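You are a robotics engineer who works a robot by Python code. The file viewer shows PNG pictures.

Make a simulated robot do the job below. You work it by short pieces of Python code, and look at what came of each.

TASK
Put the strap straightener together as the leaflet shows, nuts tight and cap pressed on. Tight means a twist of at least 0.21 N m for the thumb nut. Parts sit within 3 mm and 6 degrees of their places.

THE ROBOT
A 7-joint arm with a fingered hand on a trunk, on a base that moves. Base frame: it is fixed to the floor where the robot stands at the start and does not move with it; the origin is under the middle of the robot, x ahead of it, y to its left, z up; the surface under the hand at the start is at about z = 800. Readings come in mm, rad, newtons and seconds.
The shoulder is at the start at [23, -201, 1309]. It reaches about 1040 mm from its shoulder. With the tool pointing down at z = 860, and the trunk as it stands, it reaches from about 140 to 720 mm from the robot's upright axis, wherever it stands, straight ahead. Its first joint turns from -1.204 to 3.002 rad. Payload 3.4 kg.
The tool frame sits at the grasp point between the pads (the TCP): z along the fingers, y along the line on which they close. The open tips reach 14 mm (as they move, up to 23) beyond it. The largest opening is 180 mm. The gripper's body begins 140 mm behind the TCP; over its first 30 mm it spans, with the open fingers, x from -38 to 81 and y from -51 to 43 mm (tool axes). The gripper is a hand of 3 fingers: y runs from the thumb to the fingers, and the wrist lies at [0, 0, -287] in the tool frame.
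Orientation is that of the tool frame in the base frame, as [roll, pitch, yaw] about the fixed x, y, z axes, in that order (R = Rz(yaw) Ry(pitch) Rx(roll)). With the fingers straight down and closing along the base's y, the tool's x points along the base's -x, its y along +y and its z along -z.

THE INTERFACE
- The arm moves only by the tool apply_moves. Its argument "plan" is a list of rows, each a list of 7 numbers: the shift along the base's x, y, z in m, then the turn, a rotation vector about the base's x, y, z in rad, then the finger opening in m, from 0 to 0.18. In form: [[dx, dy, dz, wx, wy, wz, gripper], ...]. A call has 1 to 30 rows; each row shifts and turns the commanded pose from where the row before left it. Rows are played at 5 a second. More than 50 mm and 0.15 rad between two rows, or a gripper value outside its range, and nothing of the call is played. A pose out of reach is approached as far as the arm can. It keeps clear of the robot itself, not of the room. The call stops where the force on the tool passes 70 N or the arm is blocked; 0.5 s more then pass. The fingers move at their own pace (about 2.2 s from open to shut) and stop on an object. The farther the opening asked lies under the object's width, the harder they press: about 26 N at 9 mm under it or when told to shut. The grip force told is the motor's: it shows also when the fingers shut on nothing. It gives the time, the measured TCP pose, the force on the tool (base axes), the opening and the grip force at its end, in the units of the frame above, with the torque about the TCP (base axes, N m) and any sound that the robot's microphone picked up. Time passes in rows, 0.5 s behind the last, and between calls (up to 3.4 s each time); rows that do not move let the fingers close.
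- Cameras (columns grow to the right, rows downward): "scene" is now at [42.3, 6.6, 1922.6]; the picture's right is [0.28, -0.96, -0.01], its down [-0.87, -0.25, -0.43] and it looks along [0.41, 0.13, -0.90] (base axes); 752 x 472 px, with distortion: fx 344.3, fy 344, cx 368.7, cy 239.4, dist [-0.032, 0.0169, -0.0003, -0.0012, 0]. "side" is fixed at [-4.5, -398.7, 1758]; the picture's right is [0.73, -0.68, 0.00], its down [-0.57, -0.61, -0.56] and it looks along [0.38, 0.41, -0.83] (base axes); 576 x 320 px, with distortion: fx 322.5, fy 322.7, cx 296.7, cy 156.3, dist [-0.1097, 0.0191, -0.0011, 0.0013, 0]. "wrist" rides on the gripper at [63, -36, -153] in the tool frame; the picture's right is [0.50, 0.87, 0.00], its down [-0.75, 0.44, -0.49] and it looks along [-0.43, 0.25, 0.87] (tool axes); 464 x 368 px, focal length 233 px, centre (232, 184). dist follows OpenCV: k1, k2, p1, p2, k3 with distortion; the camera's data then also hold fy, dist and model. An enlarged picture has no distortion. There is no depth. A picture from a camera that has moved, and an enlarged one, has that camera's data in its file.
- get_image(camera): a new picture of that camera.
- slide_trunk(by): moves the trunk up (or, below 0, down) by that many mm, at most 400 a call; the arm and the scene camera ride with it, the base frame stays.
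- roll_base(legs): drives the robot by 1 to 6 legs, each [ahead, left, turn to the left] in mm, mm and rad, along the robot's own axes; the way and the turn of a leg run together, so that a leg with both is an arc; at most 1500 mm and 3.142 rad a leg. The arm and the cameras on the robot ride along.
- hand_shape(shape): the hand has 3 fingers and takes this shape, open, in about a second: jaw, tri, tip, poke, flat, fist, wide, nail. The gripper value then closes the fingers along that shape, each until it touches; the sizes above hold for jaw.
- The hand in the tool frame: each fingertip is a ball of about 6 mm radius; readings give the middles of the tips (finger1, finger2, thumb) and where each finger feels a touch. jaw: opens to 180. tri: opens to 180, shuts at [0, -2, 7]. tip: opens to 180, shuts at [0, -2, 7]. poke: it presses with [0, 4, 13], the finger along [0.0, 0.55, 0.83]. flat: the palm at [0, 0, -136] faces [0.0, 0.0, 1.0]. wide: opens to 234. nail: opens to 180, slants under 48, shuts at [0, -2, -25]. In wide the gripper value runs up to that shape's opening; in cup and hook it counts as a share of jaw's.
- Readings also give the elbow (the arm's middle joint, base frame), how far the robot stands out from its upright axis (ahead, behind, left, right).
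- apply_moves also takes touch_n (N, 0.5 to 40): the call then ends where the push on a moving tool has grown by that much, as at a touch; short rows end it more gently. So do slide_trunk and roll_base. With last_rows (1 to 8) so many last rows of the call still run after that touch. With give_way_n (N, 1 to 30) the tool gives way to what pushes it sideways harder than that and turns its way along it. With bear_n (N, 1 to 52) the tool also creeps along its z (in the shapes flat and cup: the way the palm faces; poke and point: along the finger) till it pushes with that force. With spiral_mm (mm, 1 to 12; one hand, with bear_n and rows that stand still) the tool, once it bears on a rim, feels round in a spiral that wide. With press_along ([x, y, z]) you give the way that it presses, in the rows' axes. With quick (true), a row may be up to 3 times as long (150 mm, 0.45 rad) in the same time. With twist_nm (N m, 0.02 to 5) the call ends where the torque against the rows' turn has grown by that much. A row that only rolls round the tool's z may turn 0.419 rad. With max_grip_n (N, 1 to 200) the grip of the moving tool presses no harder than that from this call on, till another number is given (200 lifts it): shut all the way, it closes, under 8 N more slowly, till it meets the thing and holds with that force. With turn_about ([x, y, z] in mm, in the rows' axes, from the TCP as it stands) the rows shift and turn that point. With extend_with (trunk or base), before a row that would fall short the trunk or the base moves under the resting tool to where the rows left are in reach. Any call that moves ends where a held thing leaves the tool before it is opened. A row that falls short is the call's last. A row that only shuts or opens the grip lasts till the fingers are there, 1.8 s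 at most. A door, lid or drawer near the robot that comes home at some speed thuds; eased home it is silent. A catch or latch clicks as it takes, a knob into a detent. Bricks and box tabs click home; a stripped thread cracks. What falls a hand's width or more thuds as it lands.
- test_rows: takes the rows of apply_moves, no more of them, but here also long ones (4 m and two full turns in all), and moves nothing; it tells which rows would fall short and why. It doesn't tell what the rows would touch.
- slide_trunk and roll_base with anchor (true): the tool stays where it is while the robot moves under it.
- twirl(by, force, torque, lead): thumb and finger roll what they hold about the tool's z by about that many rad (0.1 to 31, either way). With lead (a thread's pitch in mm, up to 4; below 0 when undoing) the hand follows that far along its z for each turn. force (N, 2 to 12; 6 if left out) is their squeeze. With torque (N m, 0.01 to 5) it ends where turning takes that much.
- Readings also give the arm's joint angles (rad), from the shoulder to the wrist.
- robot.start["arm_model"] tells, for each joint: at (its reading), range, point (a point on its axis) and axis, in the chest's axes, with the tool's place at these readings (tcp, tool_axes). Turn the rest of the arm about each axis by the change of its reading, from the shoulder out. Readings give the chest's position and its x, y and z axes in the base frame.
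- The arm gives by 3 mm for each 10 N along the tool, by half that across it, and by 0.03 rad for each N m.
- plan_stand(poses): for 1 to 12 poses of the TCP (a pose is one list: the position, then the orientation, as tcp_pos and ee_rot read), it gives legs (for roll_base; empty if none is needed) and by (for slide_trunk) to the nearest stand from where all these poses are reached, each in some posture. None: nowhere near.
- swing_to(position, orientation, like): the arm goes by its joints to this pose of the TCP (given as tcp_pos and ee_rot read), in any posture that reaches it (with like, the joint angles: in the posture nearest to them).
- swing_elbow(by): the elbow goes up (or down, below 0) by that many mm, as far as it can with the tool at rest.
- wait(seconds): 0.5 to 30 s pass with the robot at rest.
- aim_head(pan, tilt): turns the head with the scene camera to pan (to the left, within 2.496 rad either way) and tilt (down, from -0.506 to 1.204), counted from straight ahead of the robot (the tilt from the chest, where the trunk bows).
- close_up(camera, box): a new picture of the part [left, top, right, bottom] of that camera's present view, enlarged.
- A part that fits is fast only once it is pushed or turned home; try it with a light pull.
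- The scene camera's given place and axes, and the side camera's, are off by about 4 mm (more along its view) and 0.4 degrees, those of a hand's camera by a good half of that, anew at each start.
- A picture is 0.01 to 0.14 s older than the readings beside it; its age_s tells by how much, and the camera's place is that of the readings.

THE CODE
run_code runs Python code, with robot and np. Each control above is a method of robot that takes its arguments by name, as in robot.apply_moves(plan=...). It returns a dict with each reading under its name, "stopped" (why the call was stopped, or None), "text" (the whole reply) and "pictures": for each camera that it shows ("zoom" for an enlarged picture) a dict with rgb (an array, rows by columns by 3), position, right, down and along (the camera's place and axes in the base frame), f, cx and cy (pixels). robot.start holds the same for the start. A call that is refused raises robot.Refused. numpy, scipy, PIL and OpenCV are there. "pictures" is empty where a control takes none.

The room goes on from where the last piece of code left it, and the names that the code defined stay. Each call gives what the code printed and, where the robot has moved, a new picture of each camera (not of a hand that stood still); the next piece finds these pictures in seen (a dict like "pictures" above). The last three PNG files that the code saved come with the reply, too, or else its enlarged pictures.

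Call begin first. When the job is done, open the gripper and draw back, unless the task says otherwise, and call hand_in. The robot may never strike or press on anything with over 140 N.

Request:
begin()

```text
The code runs in /workdir/runs/start0.
time: 0.0
tcp_pos: [373.4, -352.1, 1113.9]
ee_rot: [3.14, -0.002, 3.14]
force: [-0.1, 0.0, -0.3]
ft_torque: [-0.02, 0.0, 0.01]
finger_gap: 179.9
gripper_force: 0.0
shape: jaw
fingertips: [[82.9, 48.2, 7.2], [-82.9, 48.1, 7.2], [-0.5, -96.5, 7.2]]
joint angles: [-0.243, 1.918, 0.304, 2.04, -1.258, 1.452, 2.119]
elbow: [89.2, -558.2, 1434.4]
trunk travel left (down, up): [-415.0, 127.0]
robot x, y, heading: [-0.3, 1.5, -0.003]
stands out: [466.0, 256.0, 237.0, 650.0]
chest position: [5.4, -7.1, 1309.5]
chest axes: [[0.9999, 0.0001, -0.0125], [0.0, 1.0, 0.0056], [0.0125, -0.0056, 0.9999]]
head pan, tilt: [0.286, 1.124]
at 0 s; pictures: scene, wrist, side
```

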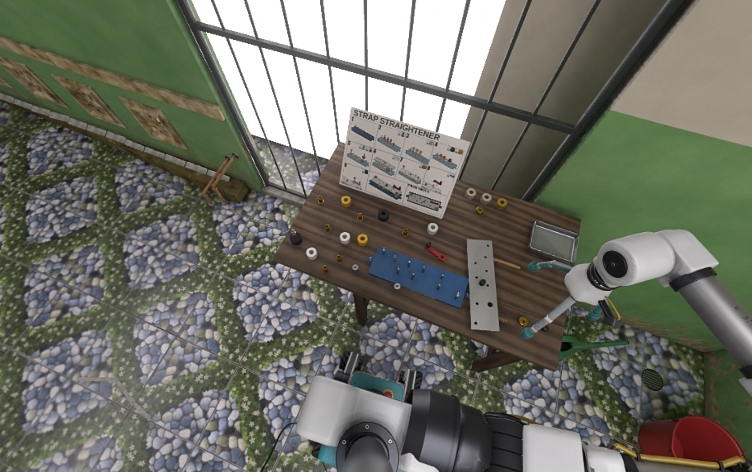

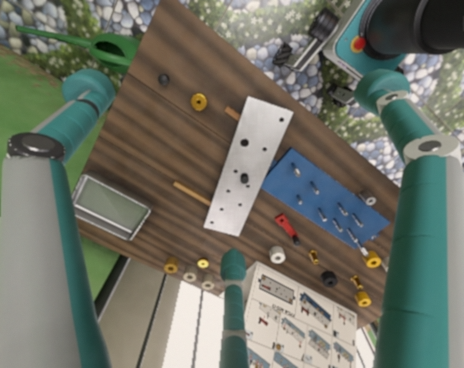

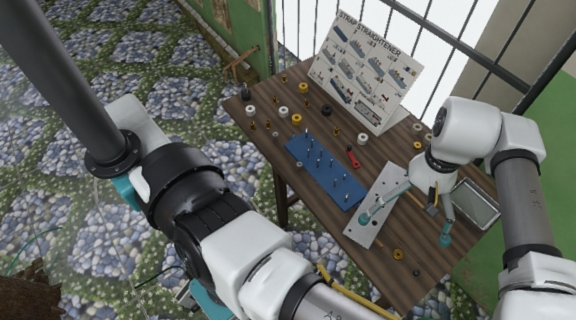

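```python
import numpy as np, cv2
from PIL import Image
print({k:(v if k not in('pictures',) else None) for k,v in robot.start.items()})
def save(p,name):
    Image.fromarray(p['rgb']).save(name)
r=robot.close_up(camera='scene',box=[330,100,480,225])
p=r['pictures']['zoom']; print(p['rgb'].shape,{k:v for k,v in p.items() if k!='rgb'}); save(p,'a.png')
r=robot.close_up(camera='scene',box=[275,180,435,300]); save(r['pictures']['zoom'],'b.png')
r=robot.close_up(camera='scene',box=[410,180,600,350]); save(r['pictures']['zoom'],'c.png')
```

```text
{'stopped': None, 'text': 'time: 0.0\ntcp_pos: [373.4, -352.1, 1113.9]\nee_rot: [3.14, -0.002, 3.14]\nforce: [-0.1, 0.0, -0.3]\nft_torque: [-0.02, 0.0, 0.01]\nfinger_gap: 179.9\ngripper_force: 0.0\nshape: jaw\nfingertips: [[82.9, 48.2, 7.2], [-82.9, 48.1, 7.2], [-0.5, -96.5, 7.2]]\njoint angles: [-0.243, 1.918, 0.304, 2.04, -1.258, 1.452, 2.119]\nelbow: [89.2, -558.2, 1434.4]\ntrunk travel left (down, up): [-415.0, 127.0]\nrobot x, y, heading: [-0.3, 1.5, -0.003]\nstands out: [466.0, 256.0, 237.0, 650.0]\nchest position: [5.4, -7.1, 1309.5]\nchest axes: [[0.9999, 0.0001, -0.0125], [0.0, 1.0, 0.0056], [0.0125, -0.0056, 0.9999]]\nhead pan, tilt: [0.286, 1.124]', 'time': 0.0, 'tcp_pos': [373.4, -352.1, 1113.9], 'ee_rot': [3.14, -0.002, 3.14], 'force': [-0.1, 0.0, -0.3], 'ft_torque': [-0.02, 0.0, 0.01], 'finger_gap': 179.9, 'gripper_force': 0.0, 'shape': 'jaw', 'fingertips': [[82.9, 48.2, 7.2], [-82.9, 48.1, 7.2], [-0.5, -96.5, 7.2]], 'joint angles': [-0.243, 1.918, 0.304, 2.04, -1.258, 1.452, 2.119], 'elbow': [89.2, -558.2, 1434.4], 'trunk travel left (down, up)': [-415.0, 127.0], 'robot x, y, heading': [-0.3, 1.5, -0.003], 'stands out': [466.0, 256.0, 237.0, 650.0], 'chest position': [5.4, -7.1, 1309.5], 'chest axes': [[0.9999, 0.0001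, -0.0125], [0.0, 1.0, 0.0056], [0.0125, -0.0056, 0.9999]], 'head pan, tilt': [0.286, 1.124], 'pictures': None, 'arm_model': {'at': [-0.24295, 1.91847, 0.30439, 2.03959, -1.25838, 1.45281, 2.11918], 'range': [[-1.15192, 2.96706], [-0.40143, 2.56563], [-2.56563, 2.56563], [0.03491, 2.51327], [-2.86234, 2.86234], [-2.00713, 2.00713], [-3.00197, 3.00197]], 'point': [[17.8, -118.7, 1.2], [17.8, -193.6, 1.7], [27.2, -301.9, 40.5], [81.0, -551.4, 132.5], [194.4, -518.2, 130.0], [365.1, -337.1, 102.0], [365.8, -337.6, 47.0]], 'axis': [[-0.0001, -1.0, 0.0056], [-0.971, 0.0014, 0.239], [0.0814, -0.9383, 0.3361], [-0.0767, 0.3304, 0.9407], [0.8497, 0.5152, -0.1117], [-0.5199, 0.8541, -0.0155], [0.0132, -0.0101, -0.9999]], 'slides': [False, False, False, False, False, False, False], 'tcp': [368.9, -340.0, -185.1], 'tool_axes': [[-0.9999, 0.0015, -0.0132], [0.0017, 0.9999, -0.0101], [0.0132, -0.0101, -0.9999]]}}
(472, 752, 3) {'position': array([  42.3,    6.6, 1922.6]), 'right': array([ 0.2824, -0.9593, -0.0059]), 'down': array([-0.8656, -0.2521, -0.4326]), 'along': array([ 0.4135,  0.1272, -0.9016]), 'f': 1286.5, 'cx': 238.5, 'cy': 525.5, 'age_s': 0.03}
at 0 s; pictures: a.png, b.png, c.png
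```

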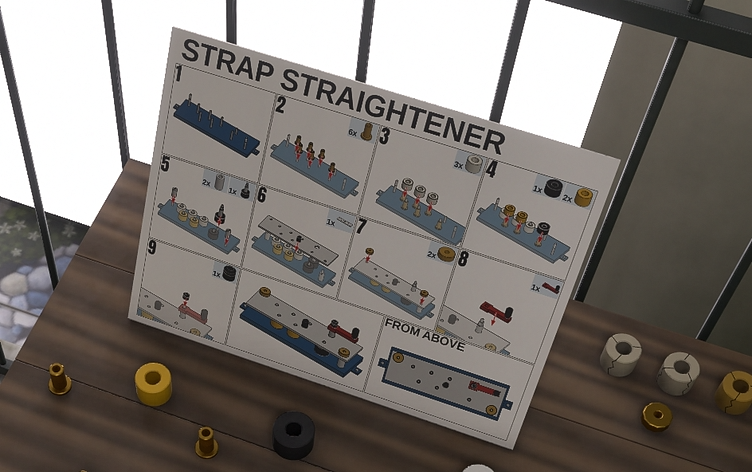

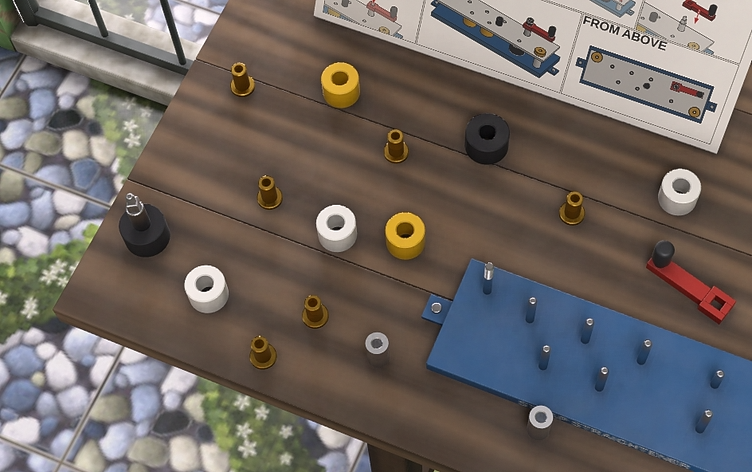

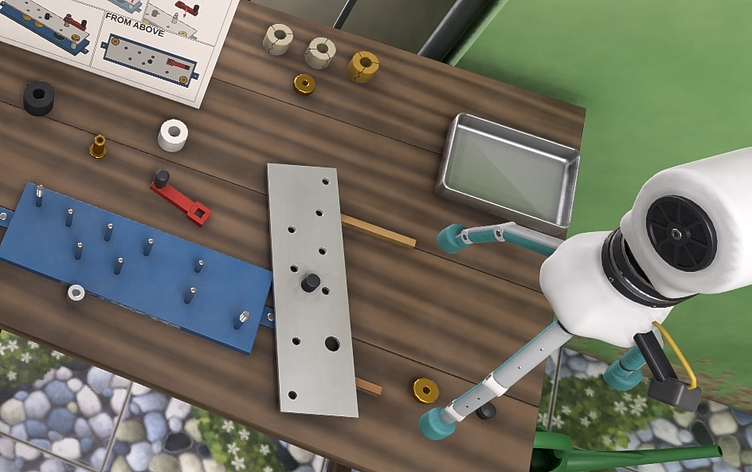

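```python
def cu(cam,box,name,scale=1):
    r=robot.close_up(camera=cam,box=box); p=r['pictures']['zoom']
    im=Image.fromarray(p['rgb'])
    if scale!=1: im=im.resize((int(im.width*scale),int(im.height*scale)),Image.LANCZOS)
    im.save(name); return p
cu('scene',[343,112,413,156],'a.png',1.5)
cu('scene',[400,126,470,170],'b.png',1.5)
cu('scene',[338,140,408,184],'c.png',1.5)
```

```text
at 0 s; pictures: a.png, b.png, c.png
```

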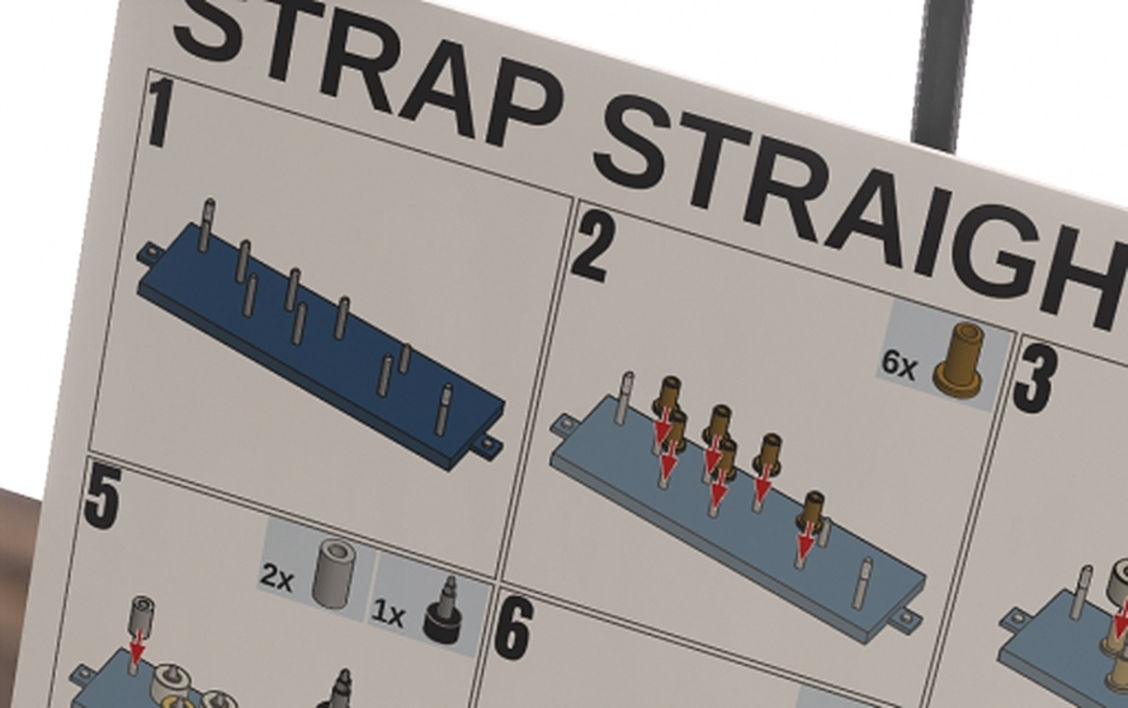

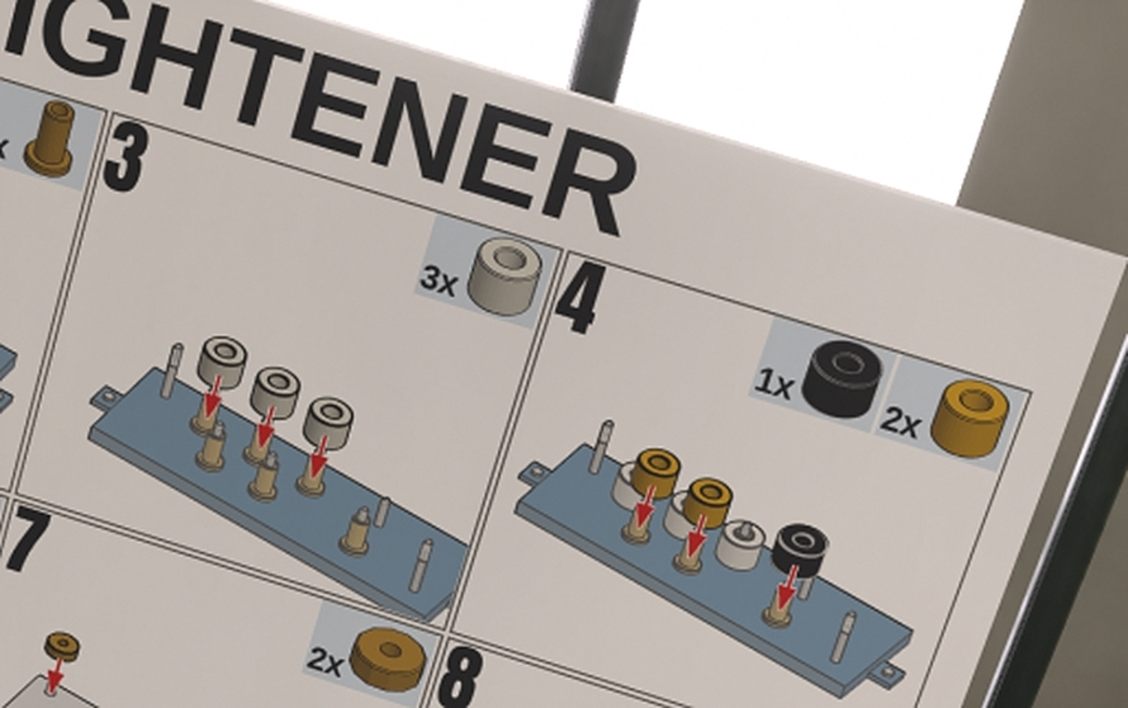

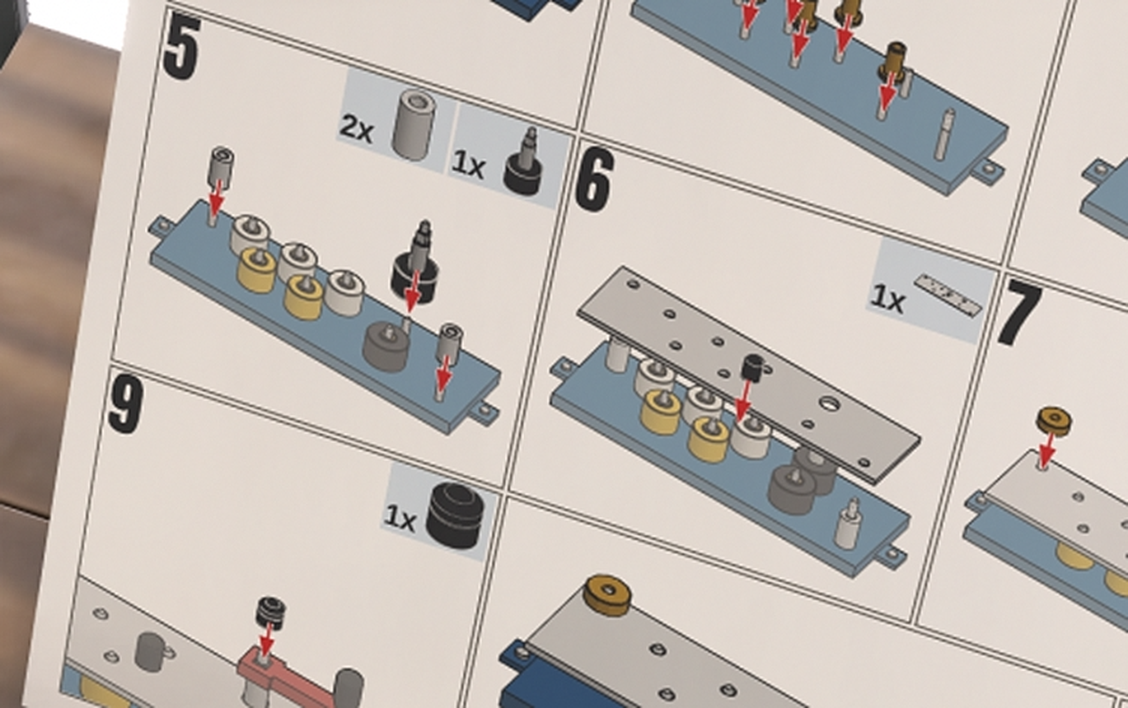

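```python
cu('scene',[392,154,462,198],'a.png',1.5)
cu('scene',[336,164,406,208],'b.png',1.5)
cu('scene',[385,177,455,221],'c.png',1.5)
```

```text
at 0 s; pictures: a.png, b.png, c.png
```

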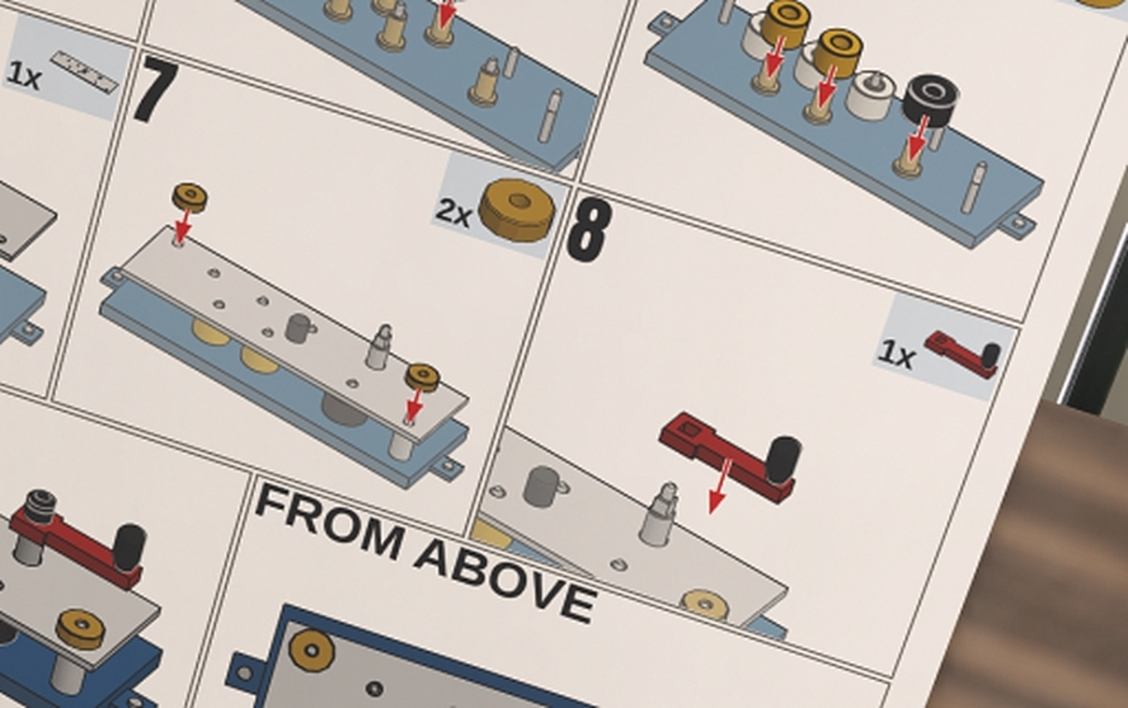

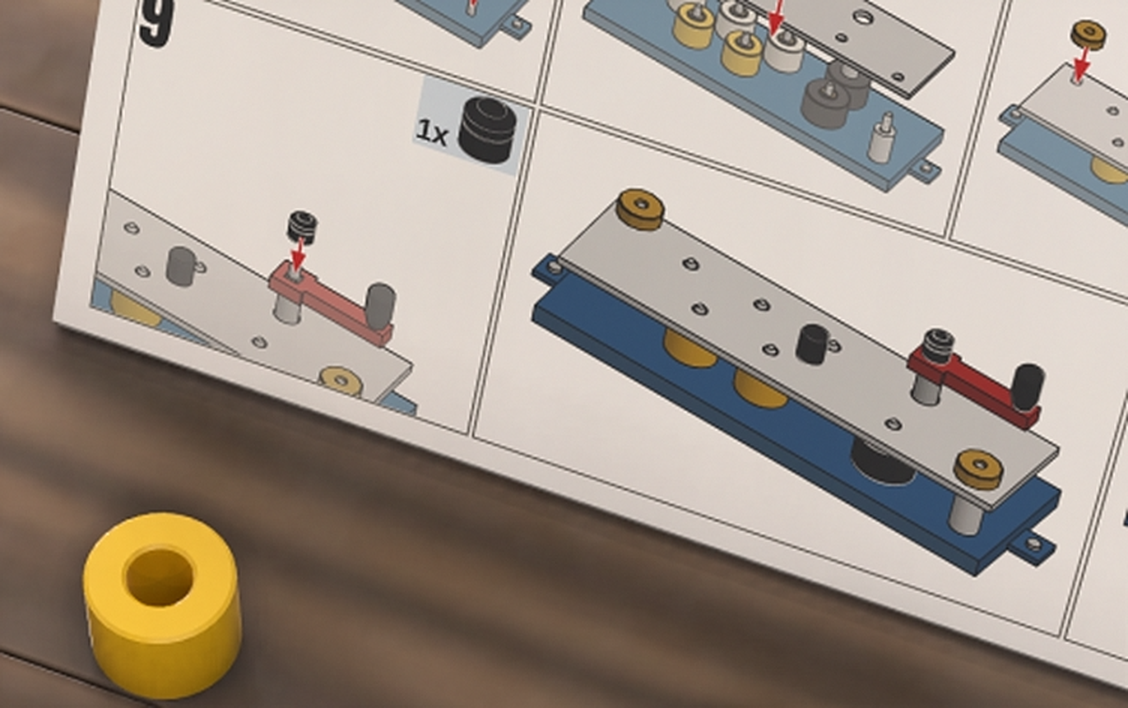

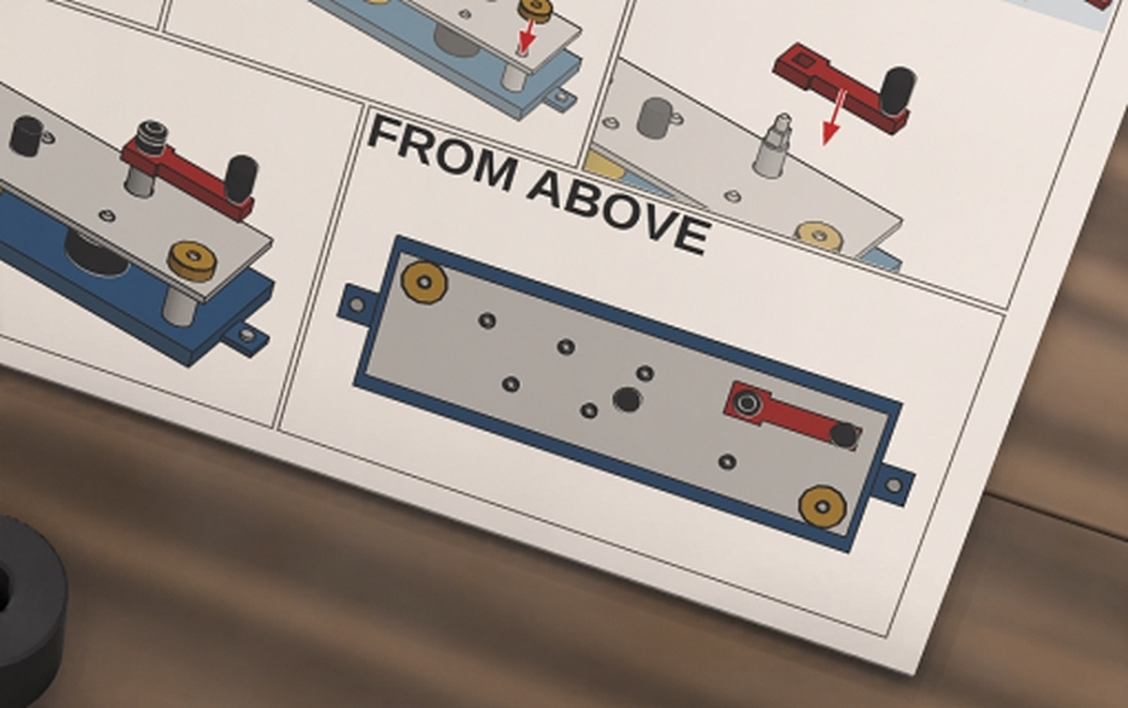

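```python
cu('scene',[280,215,360,280],'a.png',1.5)
cu('scene',[305,185,395,250],'b.png',1.5)
cu('scene',[360,235,475,310],'c.png',1.5)
```

```text
at 0 s; pictures: a.png, b.png, c.png
```

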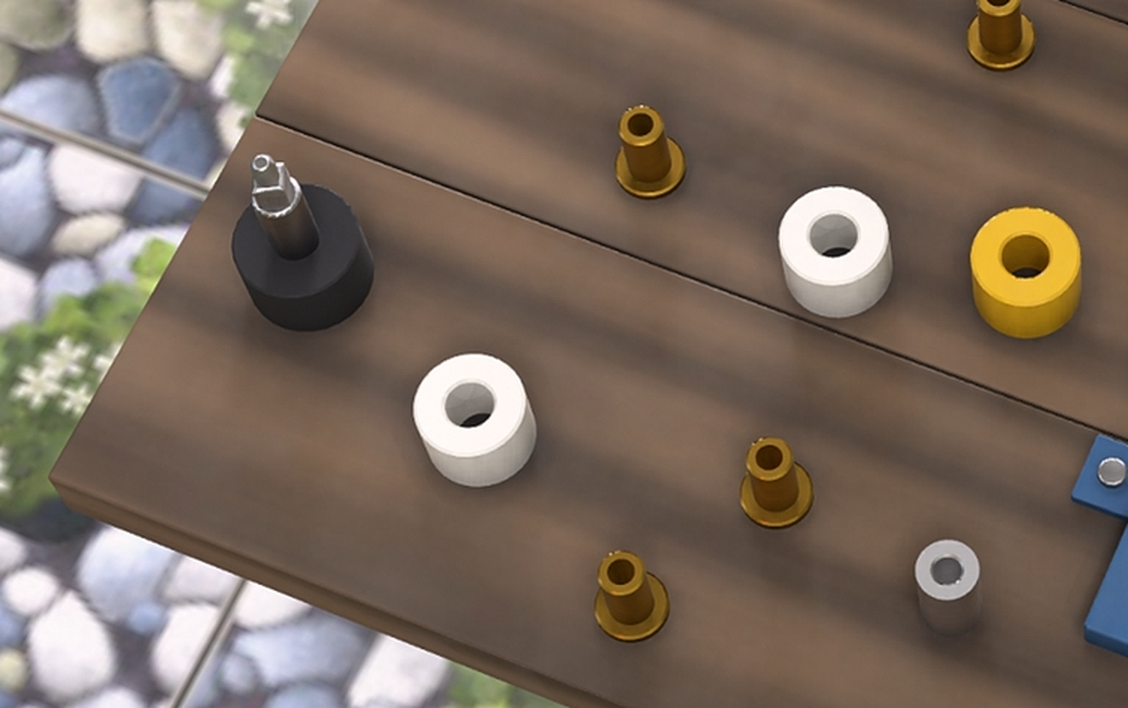

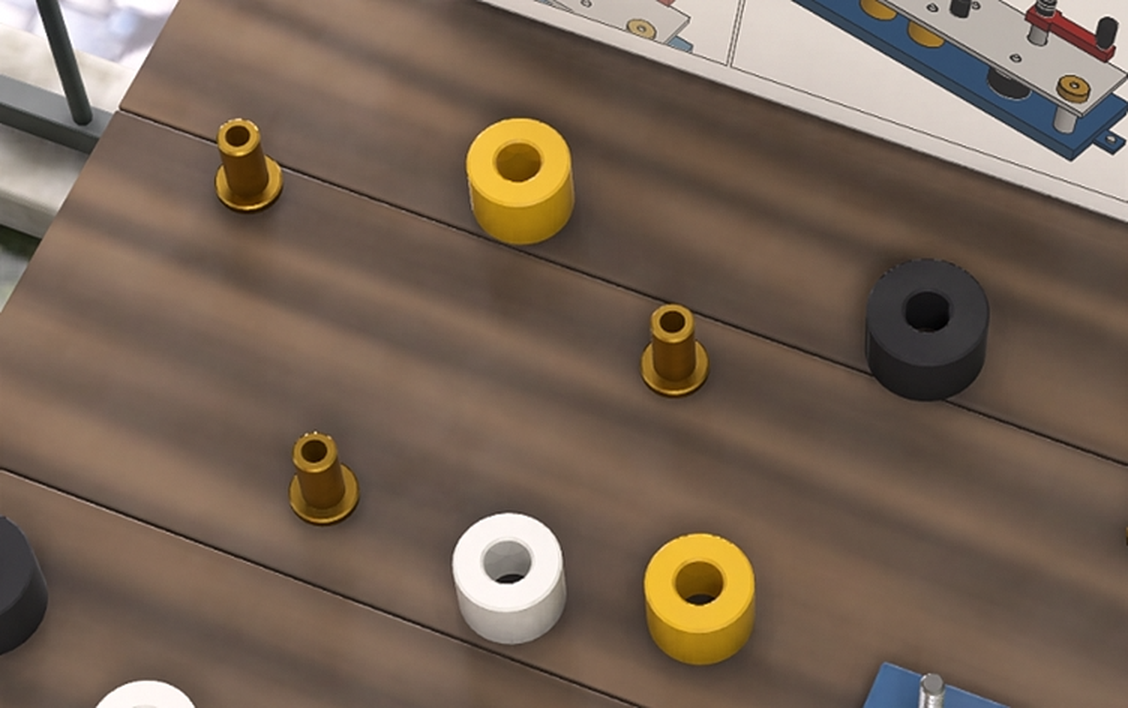

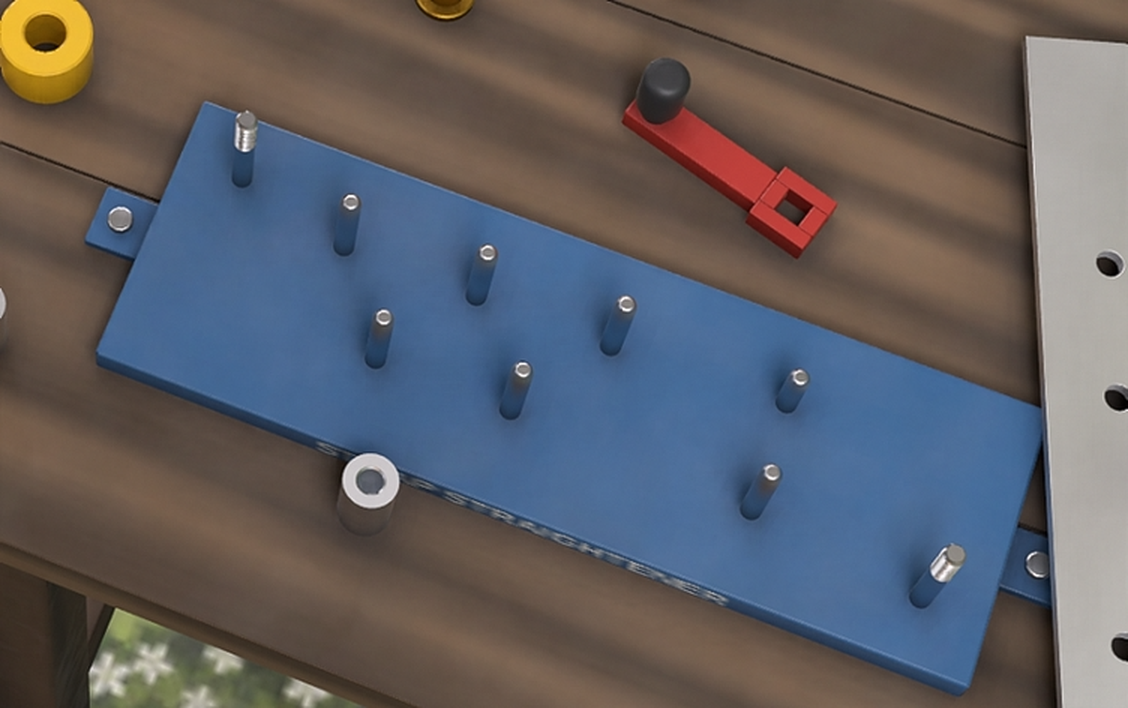

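```python
cu('scene',[455,178,525,222],'a.png',1.5)
cu('scene',[445,232,545,340],'b.png',1.5)
cu('scene',[395,215,465,270],'c.png',1.5)
```

```text
at 0 s; pictures: a.png, b.png, c.png
```

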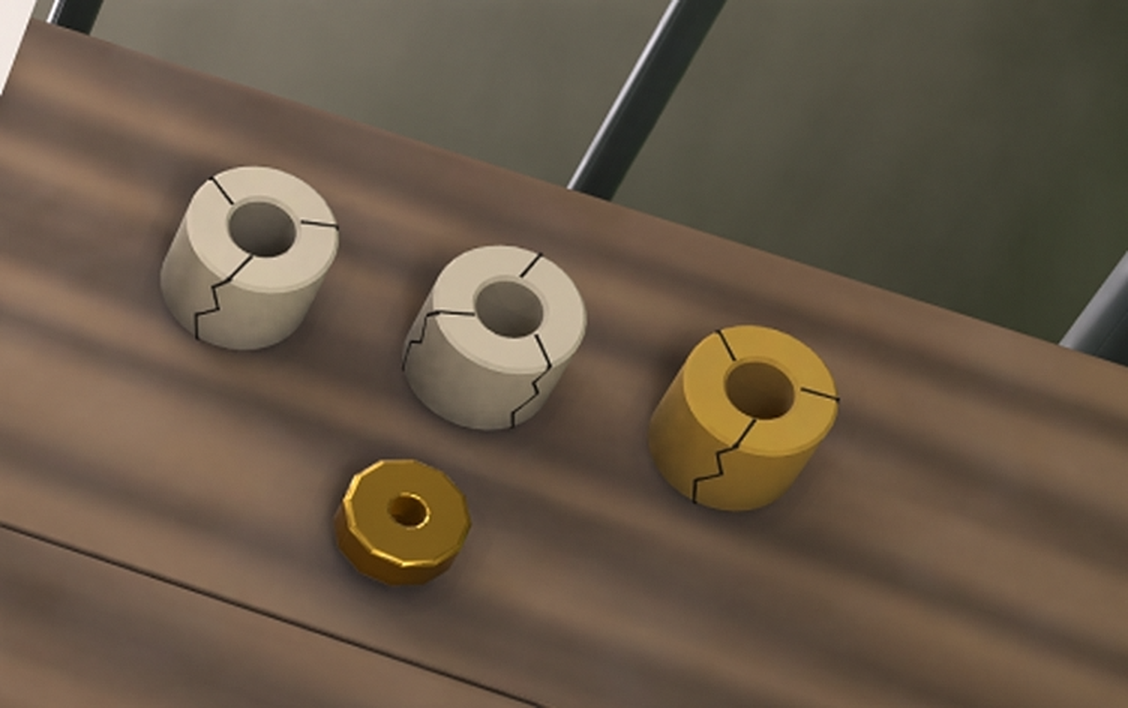

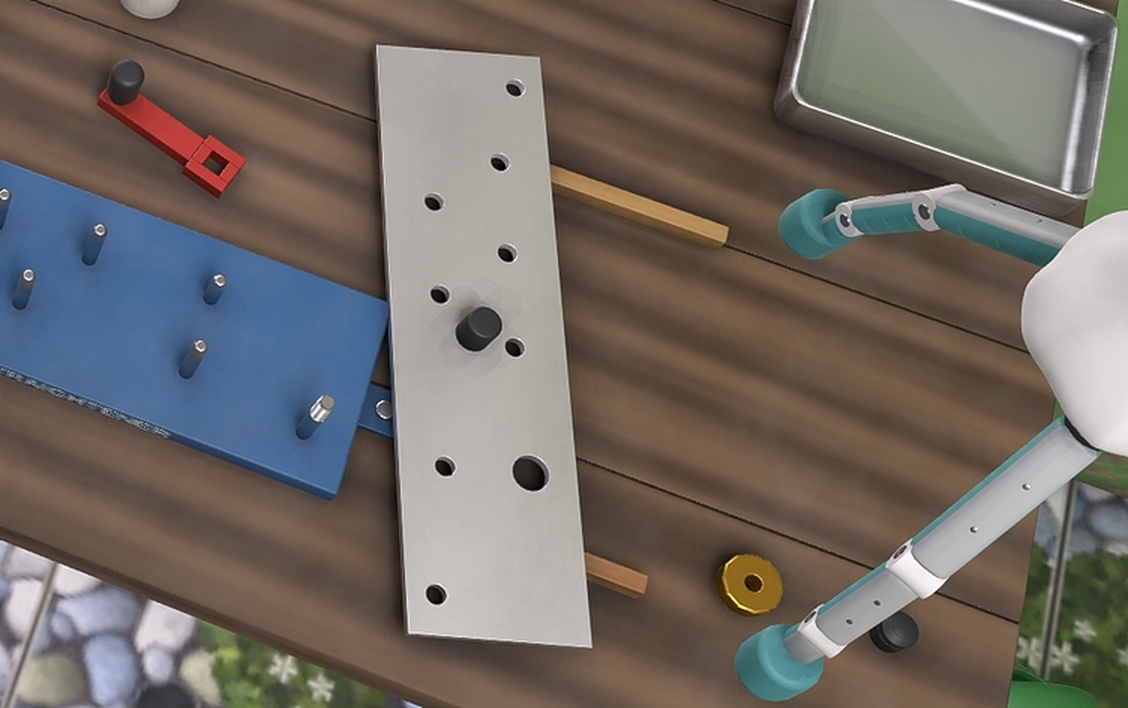

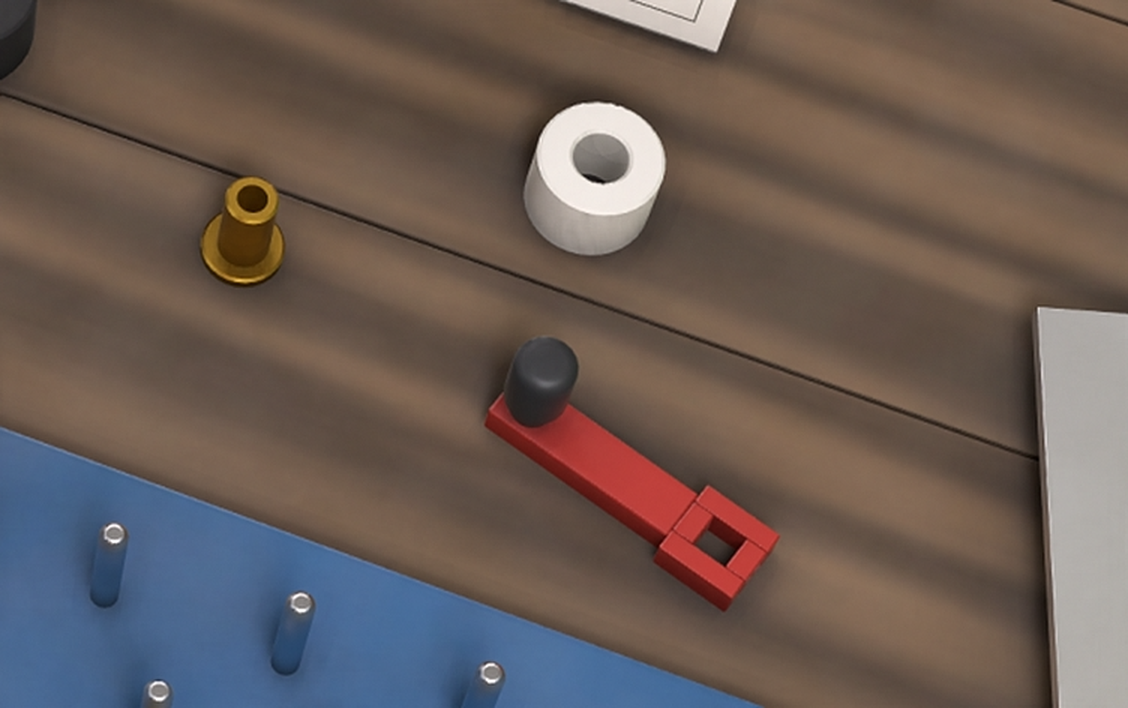

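```python
import time
from scipy.spatial.transform import Rotation as Rot
np.set_printoptions(precision=2,suppress=True,linewidth=150)
for k,p in robot.start['pictures'].items(): print(k,{a:b for a,b in p.items() if a!='rgb'})
def ray(p,u,v):
    if 'dist' in p and p['dist'] is not None:
        K=np.array([[p['f'],0,p['cx']],[0,p.get('fy',p['f']),p['cy']],[0,0,1.]])
        x,y=cv2.undistortPoints(np.array([[[u,v]]],float),K,np.array(p['dist'],float))[0,0]
    else:
        x=(u-p['cx'])/p['f']; y=(v-p['cy'])/p.get('fy',p['f'])
    d=np.array(p['along'])+x*np.array(p['right'])+y*np.array(p['down'])
    return np.array(p['position'],float),d/np.linalg.norm(d)
def onz(p,u,v,z):
    o,d=ray(p,u,v); return o+d*(z-o[2])/d[2]
S=robot.start['pictures']['scene']
for n,(u,v,z) in dict(b1=(321,199,815),b2=(327,227,815),b3=(360,217,815),b4=(405,232,815),b5=(339,258,815),b6=(325,269,815),y1=(346,200,815),y2=(362,239,815),k=(383,214,815),w1=(345,238,815),w2=(312,253,815),w3=(433,229,815),drv=(296,238,815),s1=(355,268,815),s2=(397,287,815),n1=(480,210,805),n2=(523,321,805),cap=(541,330,805),crank=(435,253,805),knob=(484,283,840),studL=(384,252,850),studR=(459,294,850),tabl=(275,262,800),tabr=(558,370,800),tabfr=(580,220,800),leafL=(339,184,800),leafR=(442,218,800)).items():
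    print(n,onz(S,u,v,z))
```

```text
scene {'position': array([  42.3,    6.6, 1922.6]), 'right': array([ 0.28, -0.96, -0.01]), 'down': array([-0.87, -0.25, -0.43]), 'along': array([ 0.41,  0.13, -0.9 ]), 'f': 344.3, 'cx': 368.7, 'cy': 239.4, 'fy': 344.0, 'dist': array([-0.03,  0.02, -0.  , -0.  ,  0.  ]), 'model': 'radial', 'age_s': 0.03}
wrist {'position': array([ 312. , -389.4, 1266.2]), 'right': array([-0.5 ,  0.87, -0.  ]), 'down': array([0.75, 0.44, 0.49]), 'along': array([ 0.43,  0.25, -0.87]), 'f': 233.1, 'cx': 232.0, 'cy': 184.0, 'age_s': 0.017}
side {'position': array([  -4.5, -398.7, 1758. ]), 'right': array([ 0.73, -0.68,  0.  ]), 'down': array([-0.57, -0.61, -0.56]), 'along': array([ 0.38,  0.41, -0.83]), 'f': 322.5, 'cx': 296.7, 'cy': 156.3, 'fy': 322.7, 'dist': array([-0.11,  0.02, -0.  ,  0.  ,  0.  ]), 'model': 'radial', 'age_s': 0.103}
b1 [662.69 384.21 815.  ]
b2 [555.88 322.48 815.  ]
b3 [629.19 219.49 815.  ]
b4 [615.29  45.56 815.  ]
b5 [452.43 241.8  815.  ]
b6 [400.19 274.95 815.  ]
y1 [684.83 291.85 815.  ]
y2 [545.11 186.28 815.  ]
k [665.13 141.51 815.  ]
w1 [531.9  245.81 815.  ]
w2 [443.86 338.8  815.  ]
w3 [655.53 -48.98 815.  ]
drv [482.76 414.48 815.  ]
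s1 [432.57 177.24 815.  ]
s2 [407.08  21.92 815.  ]
n1 [ 789.76 -203.27  805.  ]
n2 [ 412.78 -400.4   805.  ]
cap [ 399.59 -459.42  805.  ]
crank [569.22 -75.86 805.  ]
knob [ 492.08 -250.7   840.  ]
studL [503.2   94.63 850.  ]
studR [ 428.44 -176.11  850.  ]
tabl [380.29 456.44 800.  ]
tabr [ 291.64 -522.08  800.  ]
tabfr [ 855.86 -572.64  800.  ]
leafL [756.11 344.99 800.  ]
leafR [718.63 -72.59 800.  ]
at 0 s; pictures: none, as the robot has not moved
```

```python
def show(r,keys=('time','tcp_pos','ee_rot','force','ft_torque','finger_gap','gripper_force','fingertips','stopped')):
    print({k:r.get(k) for k in keys})
for sh in ['tip','tri','jaw','nail']:
    r=robot.hand_shape(shape=sh); print(sh, r['fingertips'])
    for g in [0.06,0.045,0.035,0.025,0.015,0.005]:
        r=robot.apply_moves(plan=[[0,0,0,0,0,0,g]]*2)
        print('  ',g,r['finger_gap'],r['fingertips'])
    r=robot.apply_moves(plan=[[0,0,0,0,0,0,0.02]]*2)
    p=robot.get_image(camera='wrist')['pictures']['wrist']
    Image.fromarray(p['rgb']).resize((928,736),Image.LANCZOS).save(sh+'.png')
print(r['text'])
```

```text
tip [[82.9, 48.2, 7.2], [-82.9, 48.1, 7.2], [-0.5, -96.5, 7.2]]
   0.06 60.8 [[31.6, 17.7, 7.5], [-30.8, 18.1, 7.0], [0.1, -37.1, 7.1]]
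   0.045 45.7 [[25.1, 14.1, 7.0], [-24.7, 14.5, 6.6], [0.2, -29.2, 6.9]]
   0.035 33.2 [[20.1, 12.7, 6.9], [-20.0, 12.2, 7.2], [-0.3, -24.4, 7.7]]
   0.025 25.0 [[15.8, 9.2, 7.3], [-16.0, 8.7, 7.3], [0.1, -19.5, 6.8]]
   0.015 13.8 [[12.3, 7.3, 7.1], [-12.3, 7.5, 7.3], [-0.4, -13.8, 7.3]]
   0.005 6.1 [[7.3, 4.2, 7.2], [-6.8, 3.8, 6.4], [0.0, -7.7, 7.1]]
tri [[83.1, 47.8, 8.5], [-82.8, 47.8, 8.2], [-0.2, -94.6, 6.6]]
   0.06 58.8 [[30.8, 18.7, 6.4], [-30.7, 18.1, 7.1], [0.1, -36.0, 6.6]]
   0.045 44.5 [[24.8, 13.7, 5.9], [-24.2, 13.9, 7.6], [-0.8, -29.1, 7.2]]
   0.035 35.8 [[19.9, 11.5, 7.3], [-20.0, 12.5, 7.3], [0.0, -23.5, 6.9]]
   0.025 25.1 [[13.0, 7.8, 7.2], [-12.7, 8.2, 7.1], [0.2, -16.7, 5.6]]
   0.015 15.3 [[12.3, 7.0, 6.2], [-11.4, 6.7, 6.6], [0.1, -14.0, 7.8]]
   0.005 4.0 [[6.5, 3.9, 7.3], [-6.8, 3.9, 7.6], [-0.5, -7.9, 6.7]]
jaw [[83.4, 48.3, 8.4], [-83.2, 48.3, 7.2], [0.6, -96.3, 6.5]]
   0.06 59.1 [[31.4, 17.6, 6.8], [-31.4, 18.7, 7.2], [0.2, -35.3, 7.0]]
   0.045 46.3 [[23.5, 13.5, 6.6], [-24.1, 14.4, 6.9], [-0.4, -27.4, 7.6]]
   0.035 32.8 [[20.0, 11.6, 6.9], [-19.8, 12.0, 7.7], [-0.1, -23.1, 8.1]]
   0.025 24.4 [[15.4, 9.1, 7.1], [-16.2, 8.4, 6.9], [0.6, -18.3, 7.2]]
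   0.015 13.8 [[10.9, 6.5, 7.1], [-10.9, 7.3, 7.2], [0.2, -13.4, 6.4]]
   0.005 5.4 [[7.1, 3.7, 7.4], [-6.9, 4.4, 6.7], [0.1, -8.7, 7.2]]
nail [[83.6, 48.0, 7.9], [-83.3, 48.1, 8.0], [0.0, -95.4, 7.8]]
   0.06 59.9 [[31.0, 18.3, -8.8], [-30.5, 18.2, -8.5], [-0.3, -35.6, -8.5]]
   0.045 44.4 [[25.4, 13.7, -25.0], [-25.8, 14.1, -24.4], [0.3, -28.9, -25.3]]
   0.035 35.7 [[20.9, 12.1, -25.8], [-20.9, 11.5, -24.0], [0.0, -24.5, -25.2]]
   0.025 24.6 [[16.8, 9.2, -25.2], [-16.5, 9.8, -25.2], [-1.2, -18.6, -24.3]]
   0.015 15.3 [[12.8, 6.9, -24.6], [-12.3, 6.9, -24.9], [-0.3, -13.1, -25.3]]
   0.005 3.8 [[6.8, 3.8, -25.6], [-7.3, 4.9, -24.8], [0.6, -7.9, -25.3]]
time: 40.1
tcp_pos: [372.4, -349.9, 1115.8]
ee_rot: [3.14, -0.002, 3.14]
force: [-0.7, -0.5, 0.7]
mean force: [-0.09, -0.26, 0.05]
ft_torque: [0.02, -0.01, 0.0]
finger_gap: 19.7
gripper_force: 0.0
shape: nail
fingertips: [[14.1, 8.2, -24.9], [-14.1, 7.8, -24.5], [-0.6, -16.5, -24.4]]
joint angles: [-0.239, 1.918, 0.305, 2.044, -1.255, 1.456, 2.122]
elbow: [88.3, -555.5, 1436.7]
joints allow a turn about the tool's z of: [1.222, -5.061]
trunk travel left (down, up): [-415.0, 127.0]
robot x, y, heading: [-0.3, 1.5, -0.003]
stands out: [456.0, 256.0, 237.0, 650.0]
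chest position: [5.4, -7.1, 1309.5]
chest axes: [[0.9999, 0.0001, -0.0125], [0.0, 1.0, 0.0056], [0.0125, -0.0056, 0.9999]]
head pan, tilt: [0.286, 1.124]
at 40 s; pictures: scene, wrist, side, tri.png, jaw.png, nail.png
```

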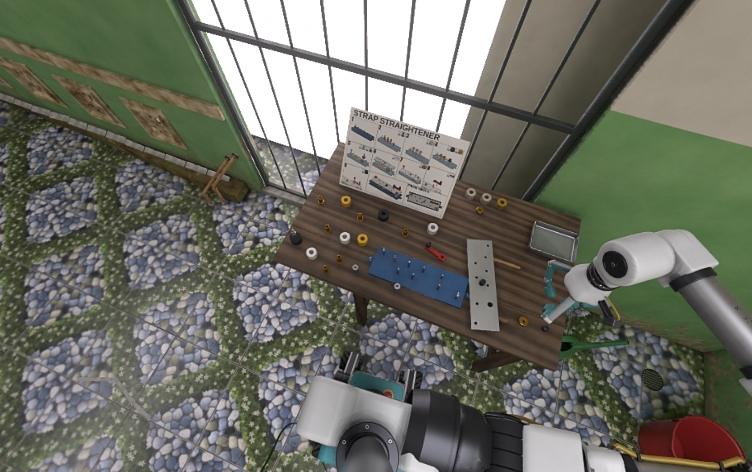

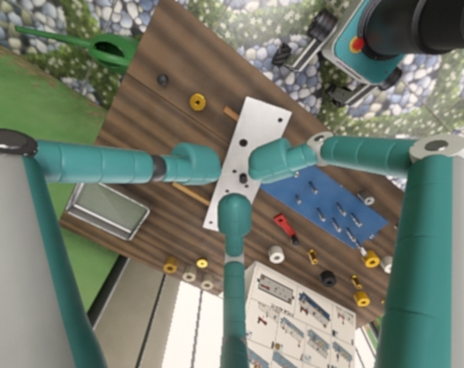

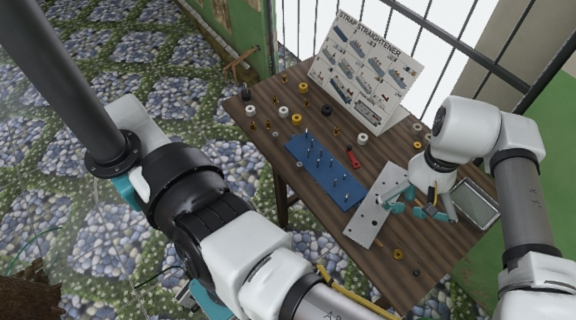

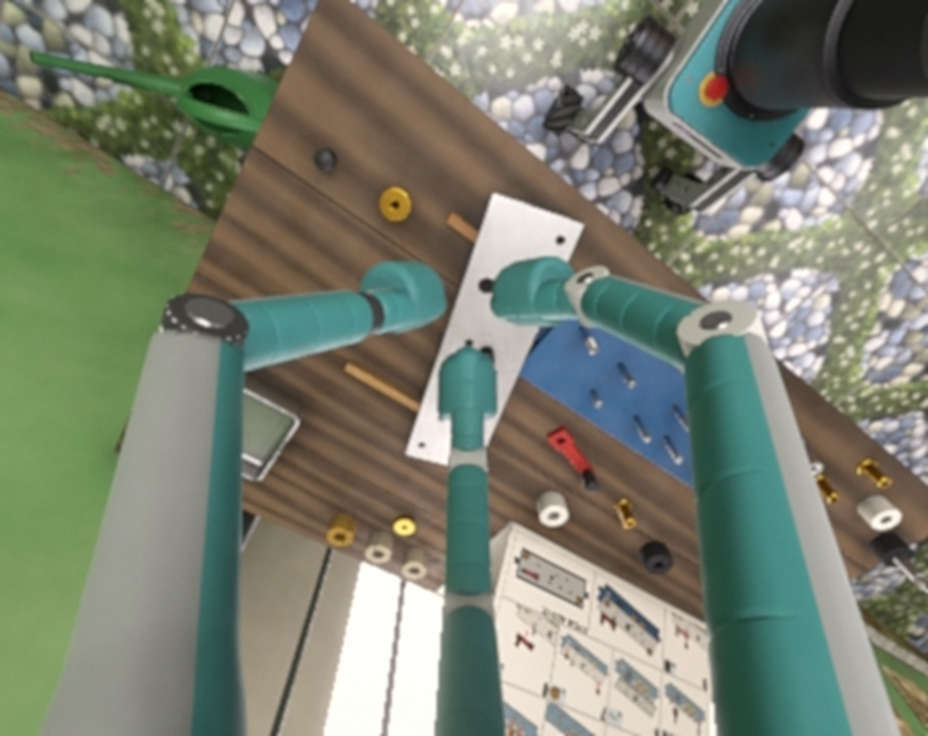

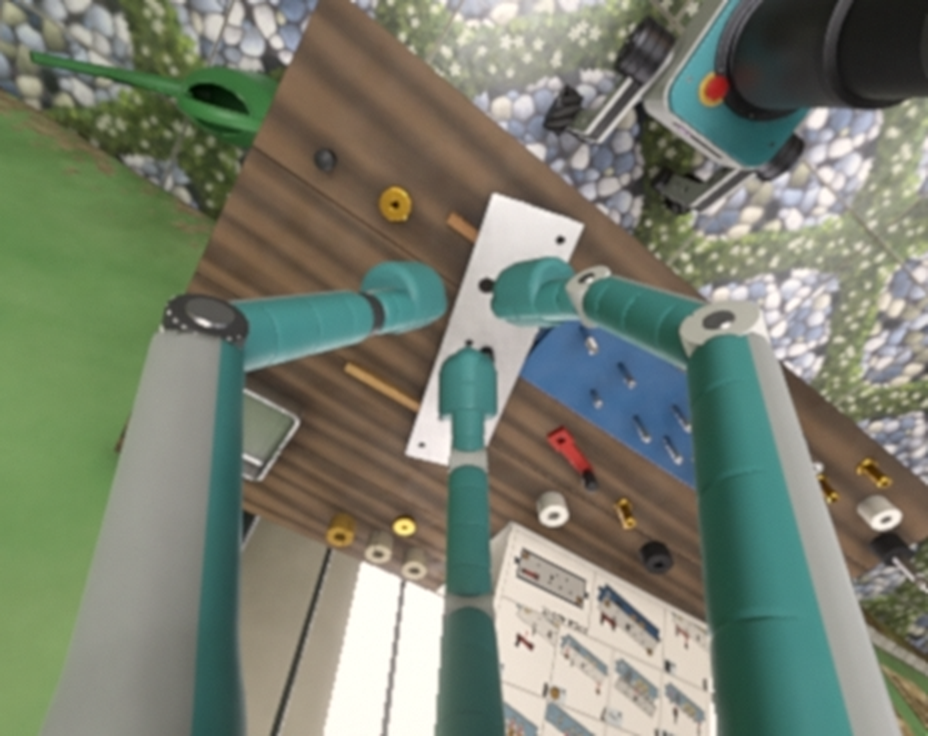

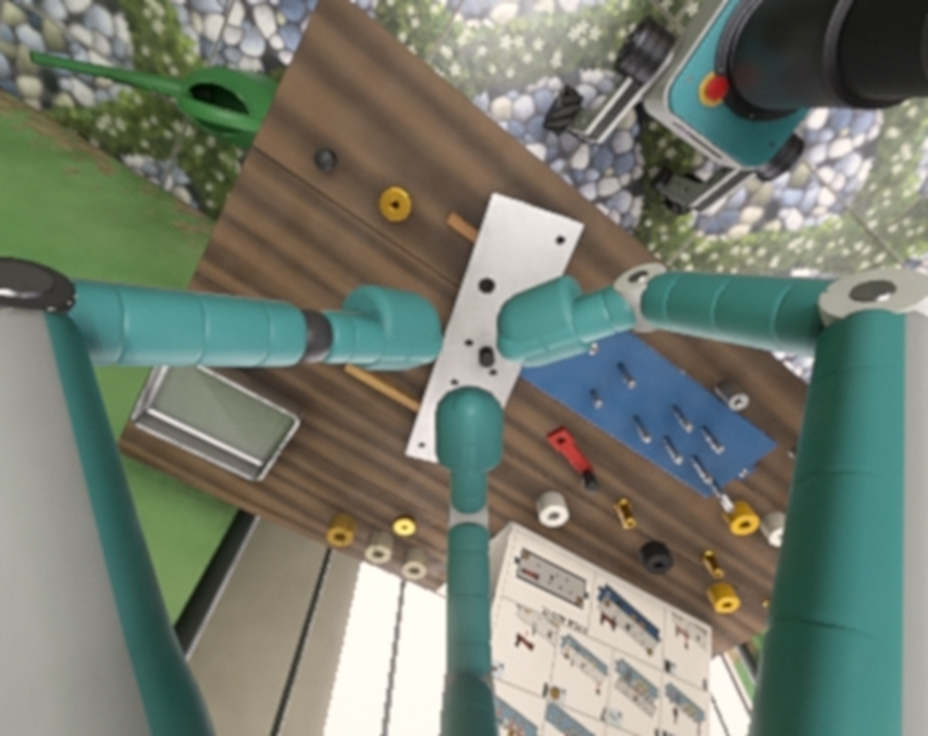

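```python
r=robot.hand_shape(shape='tip')
r=robot.apply_moves(plan=[[0,0,0,0,0,0,0.02]]*2)
show(r)
cu('scene',[525,240,625,340],'a.png',1.5)
cu('side',[370,150,480,250],'b.png',2)
p=cu('wrist',[150,110,320,240],'c.png',2)
print({a:b for a,b in p.items() if a!='rgb'},p['rgb'].shape)
```

```text
{'time': 43.8, 'tcp_pos': [372.4, -349.9, 1115.8], 'ee_rot': [3.14, -0.002, 3.14], 'force': [0.3, 0.3, 0.2], 'ft_torque': [-0.02, 0.01, 0.0], 'finger_gap': 18.9, 'gripper_force': 0.1, 'fingertips': [[14.7, 7.5, 8.3], [-14.1, 7.3, 8.1], [-1.0, -16.2, 7.3]], 'stopped': None}
{'position': array([ 310.6, -388.3, 1267.5]), 'right': array([-0.5 ,  0.87,  0.  ]), 'down': array([0.75, 0.43, 0.49]), 'along': array([ 0.43,  0.25, -0.87]), 'f': 636.3, 'cx': 223.8, 'cy': 208.6, 'age_s': 0.032} (368, 464, 3)
at 44 s; pictures: scene, wrist, side, a.png, b.png, c.png
```

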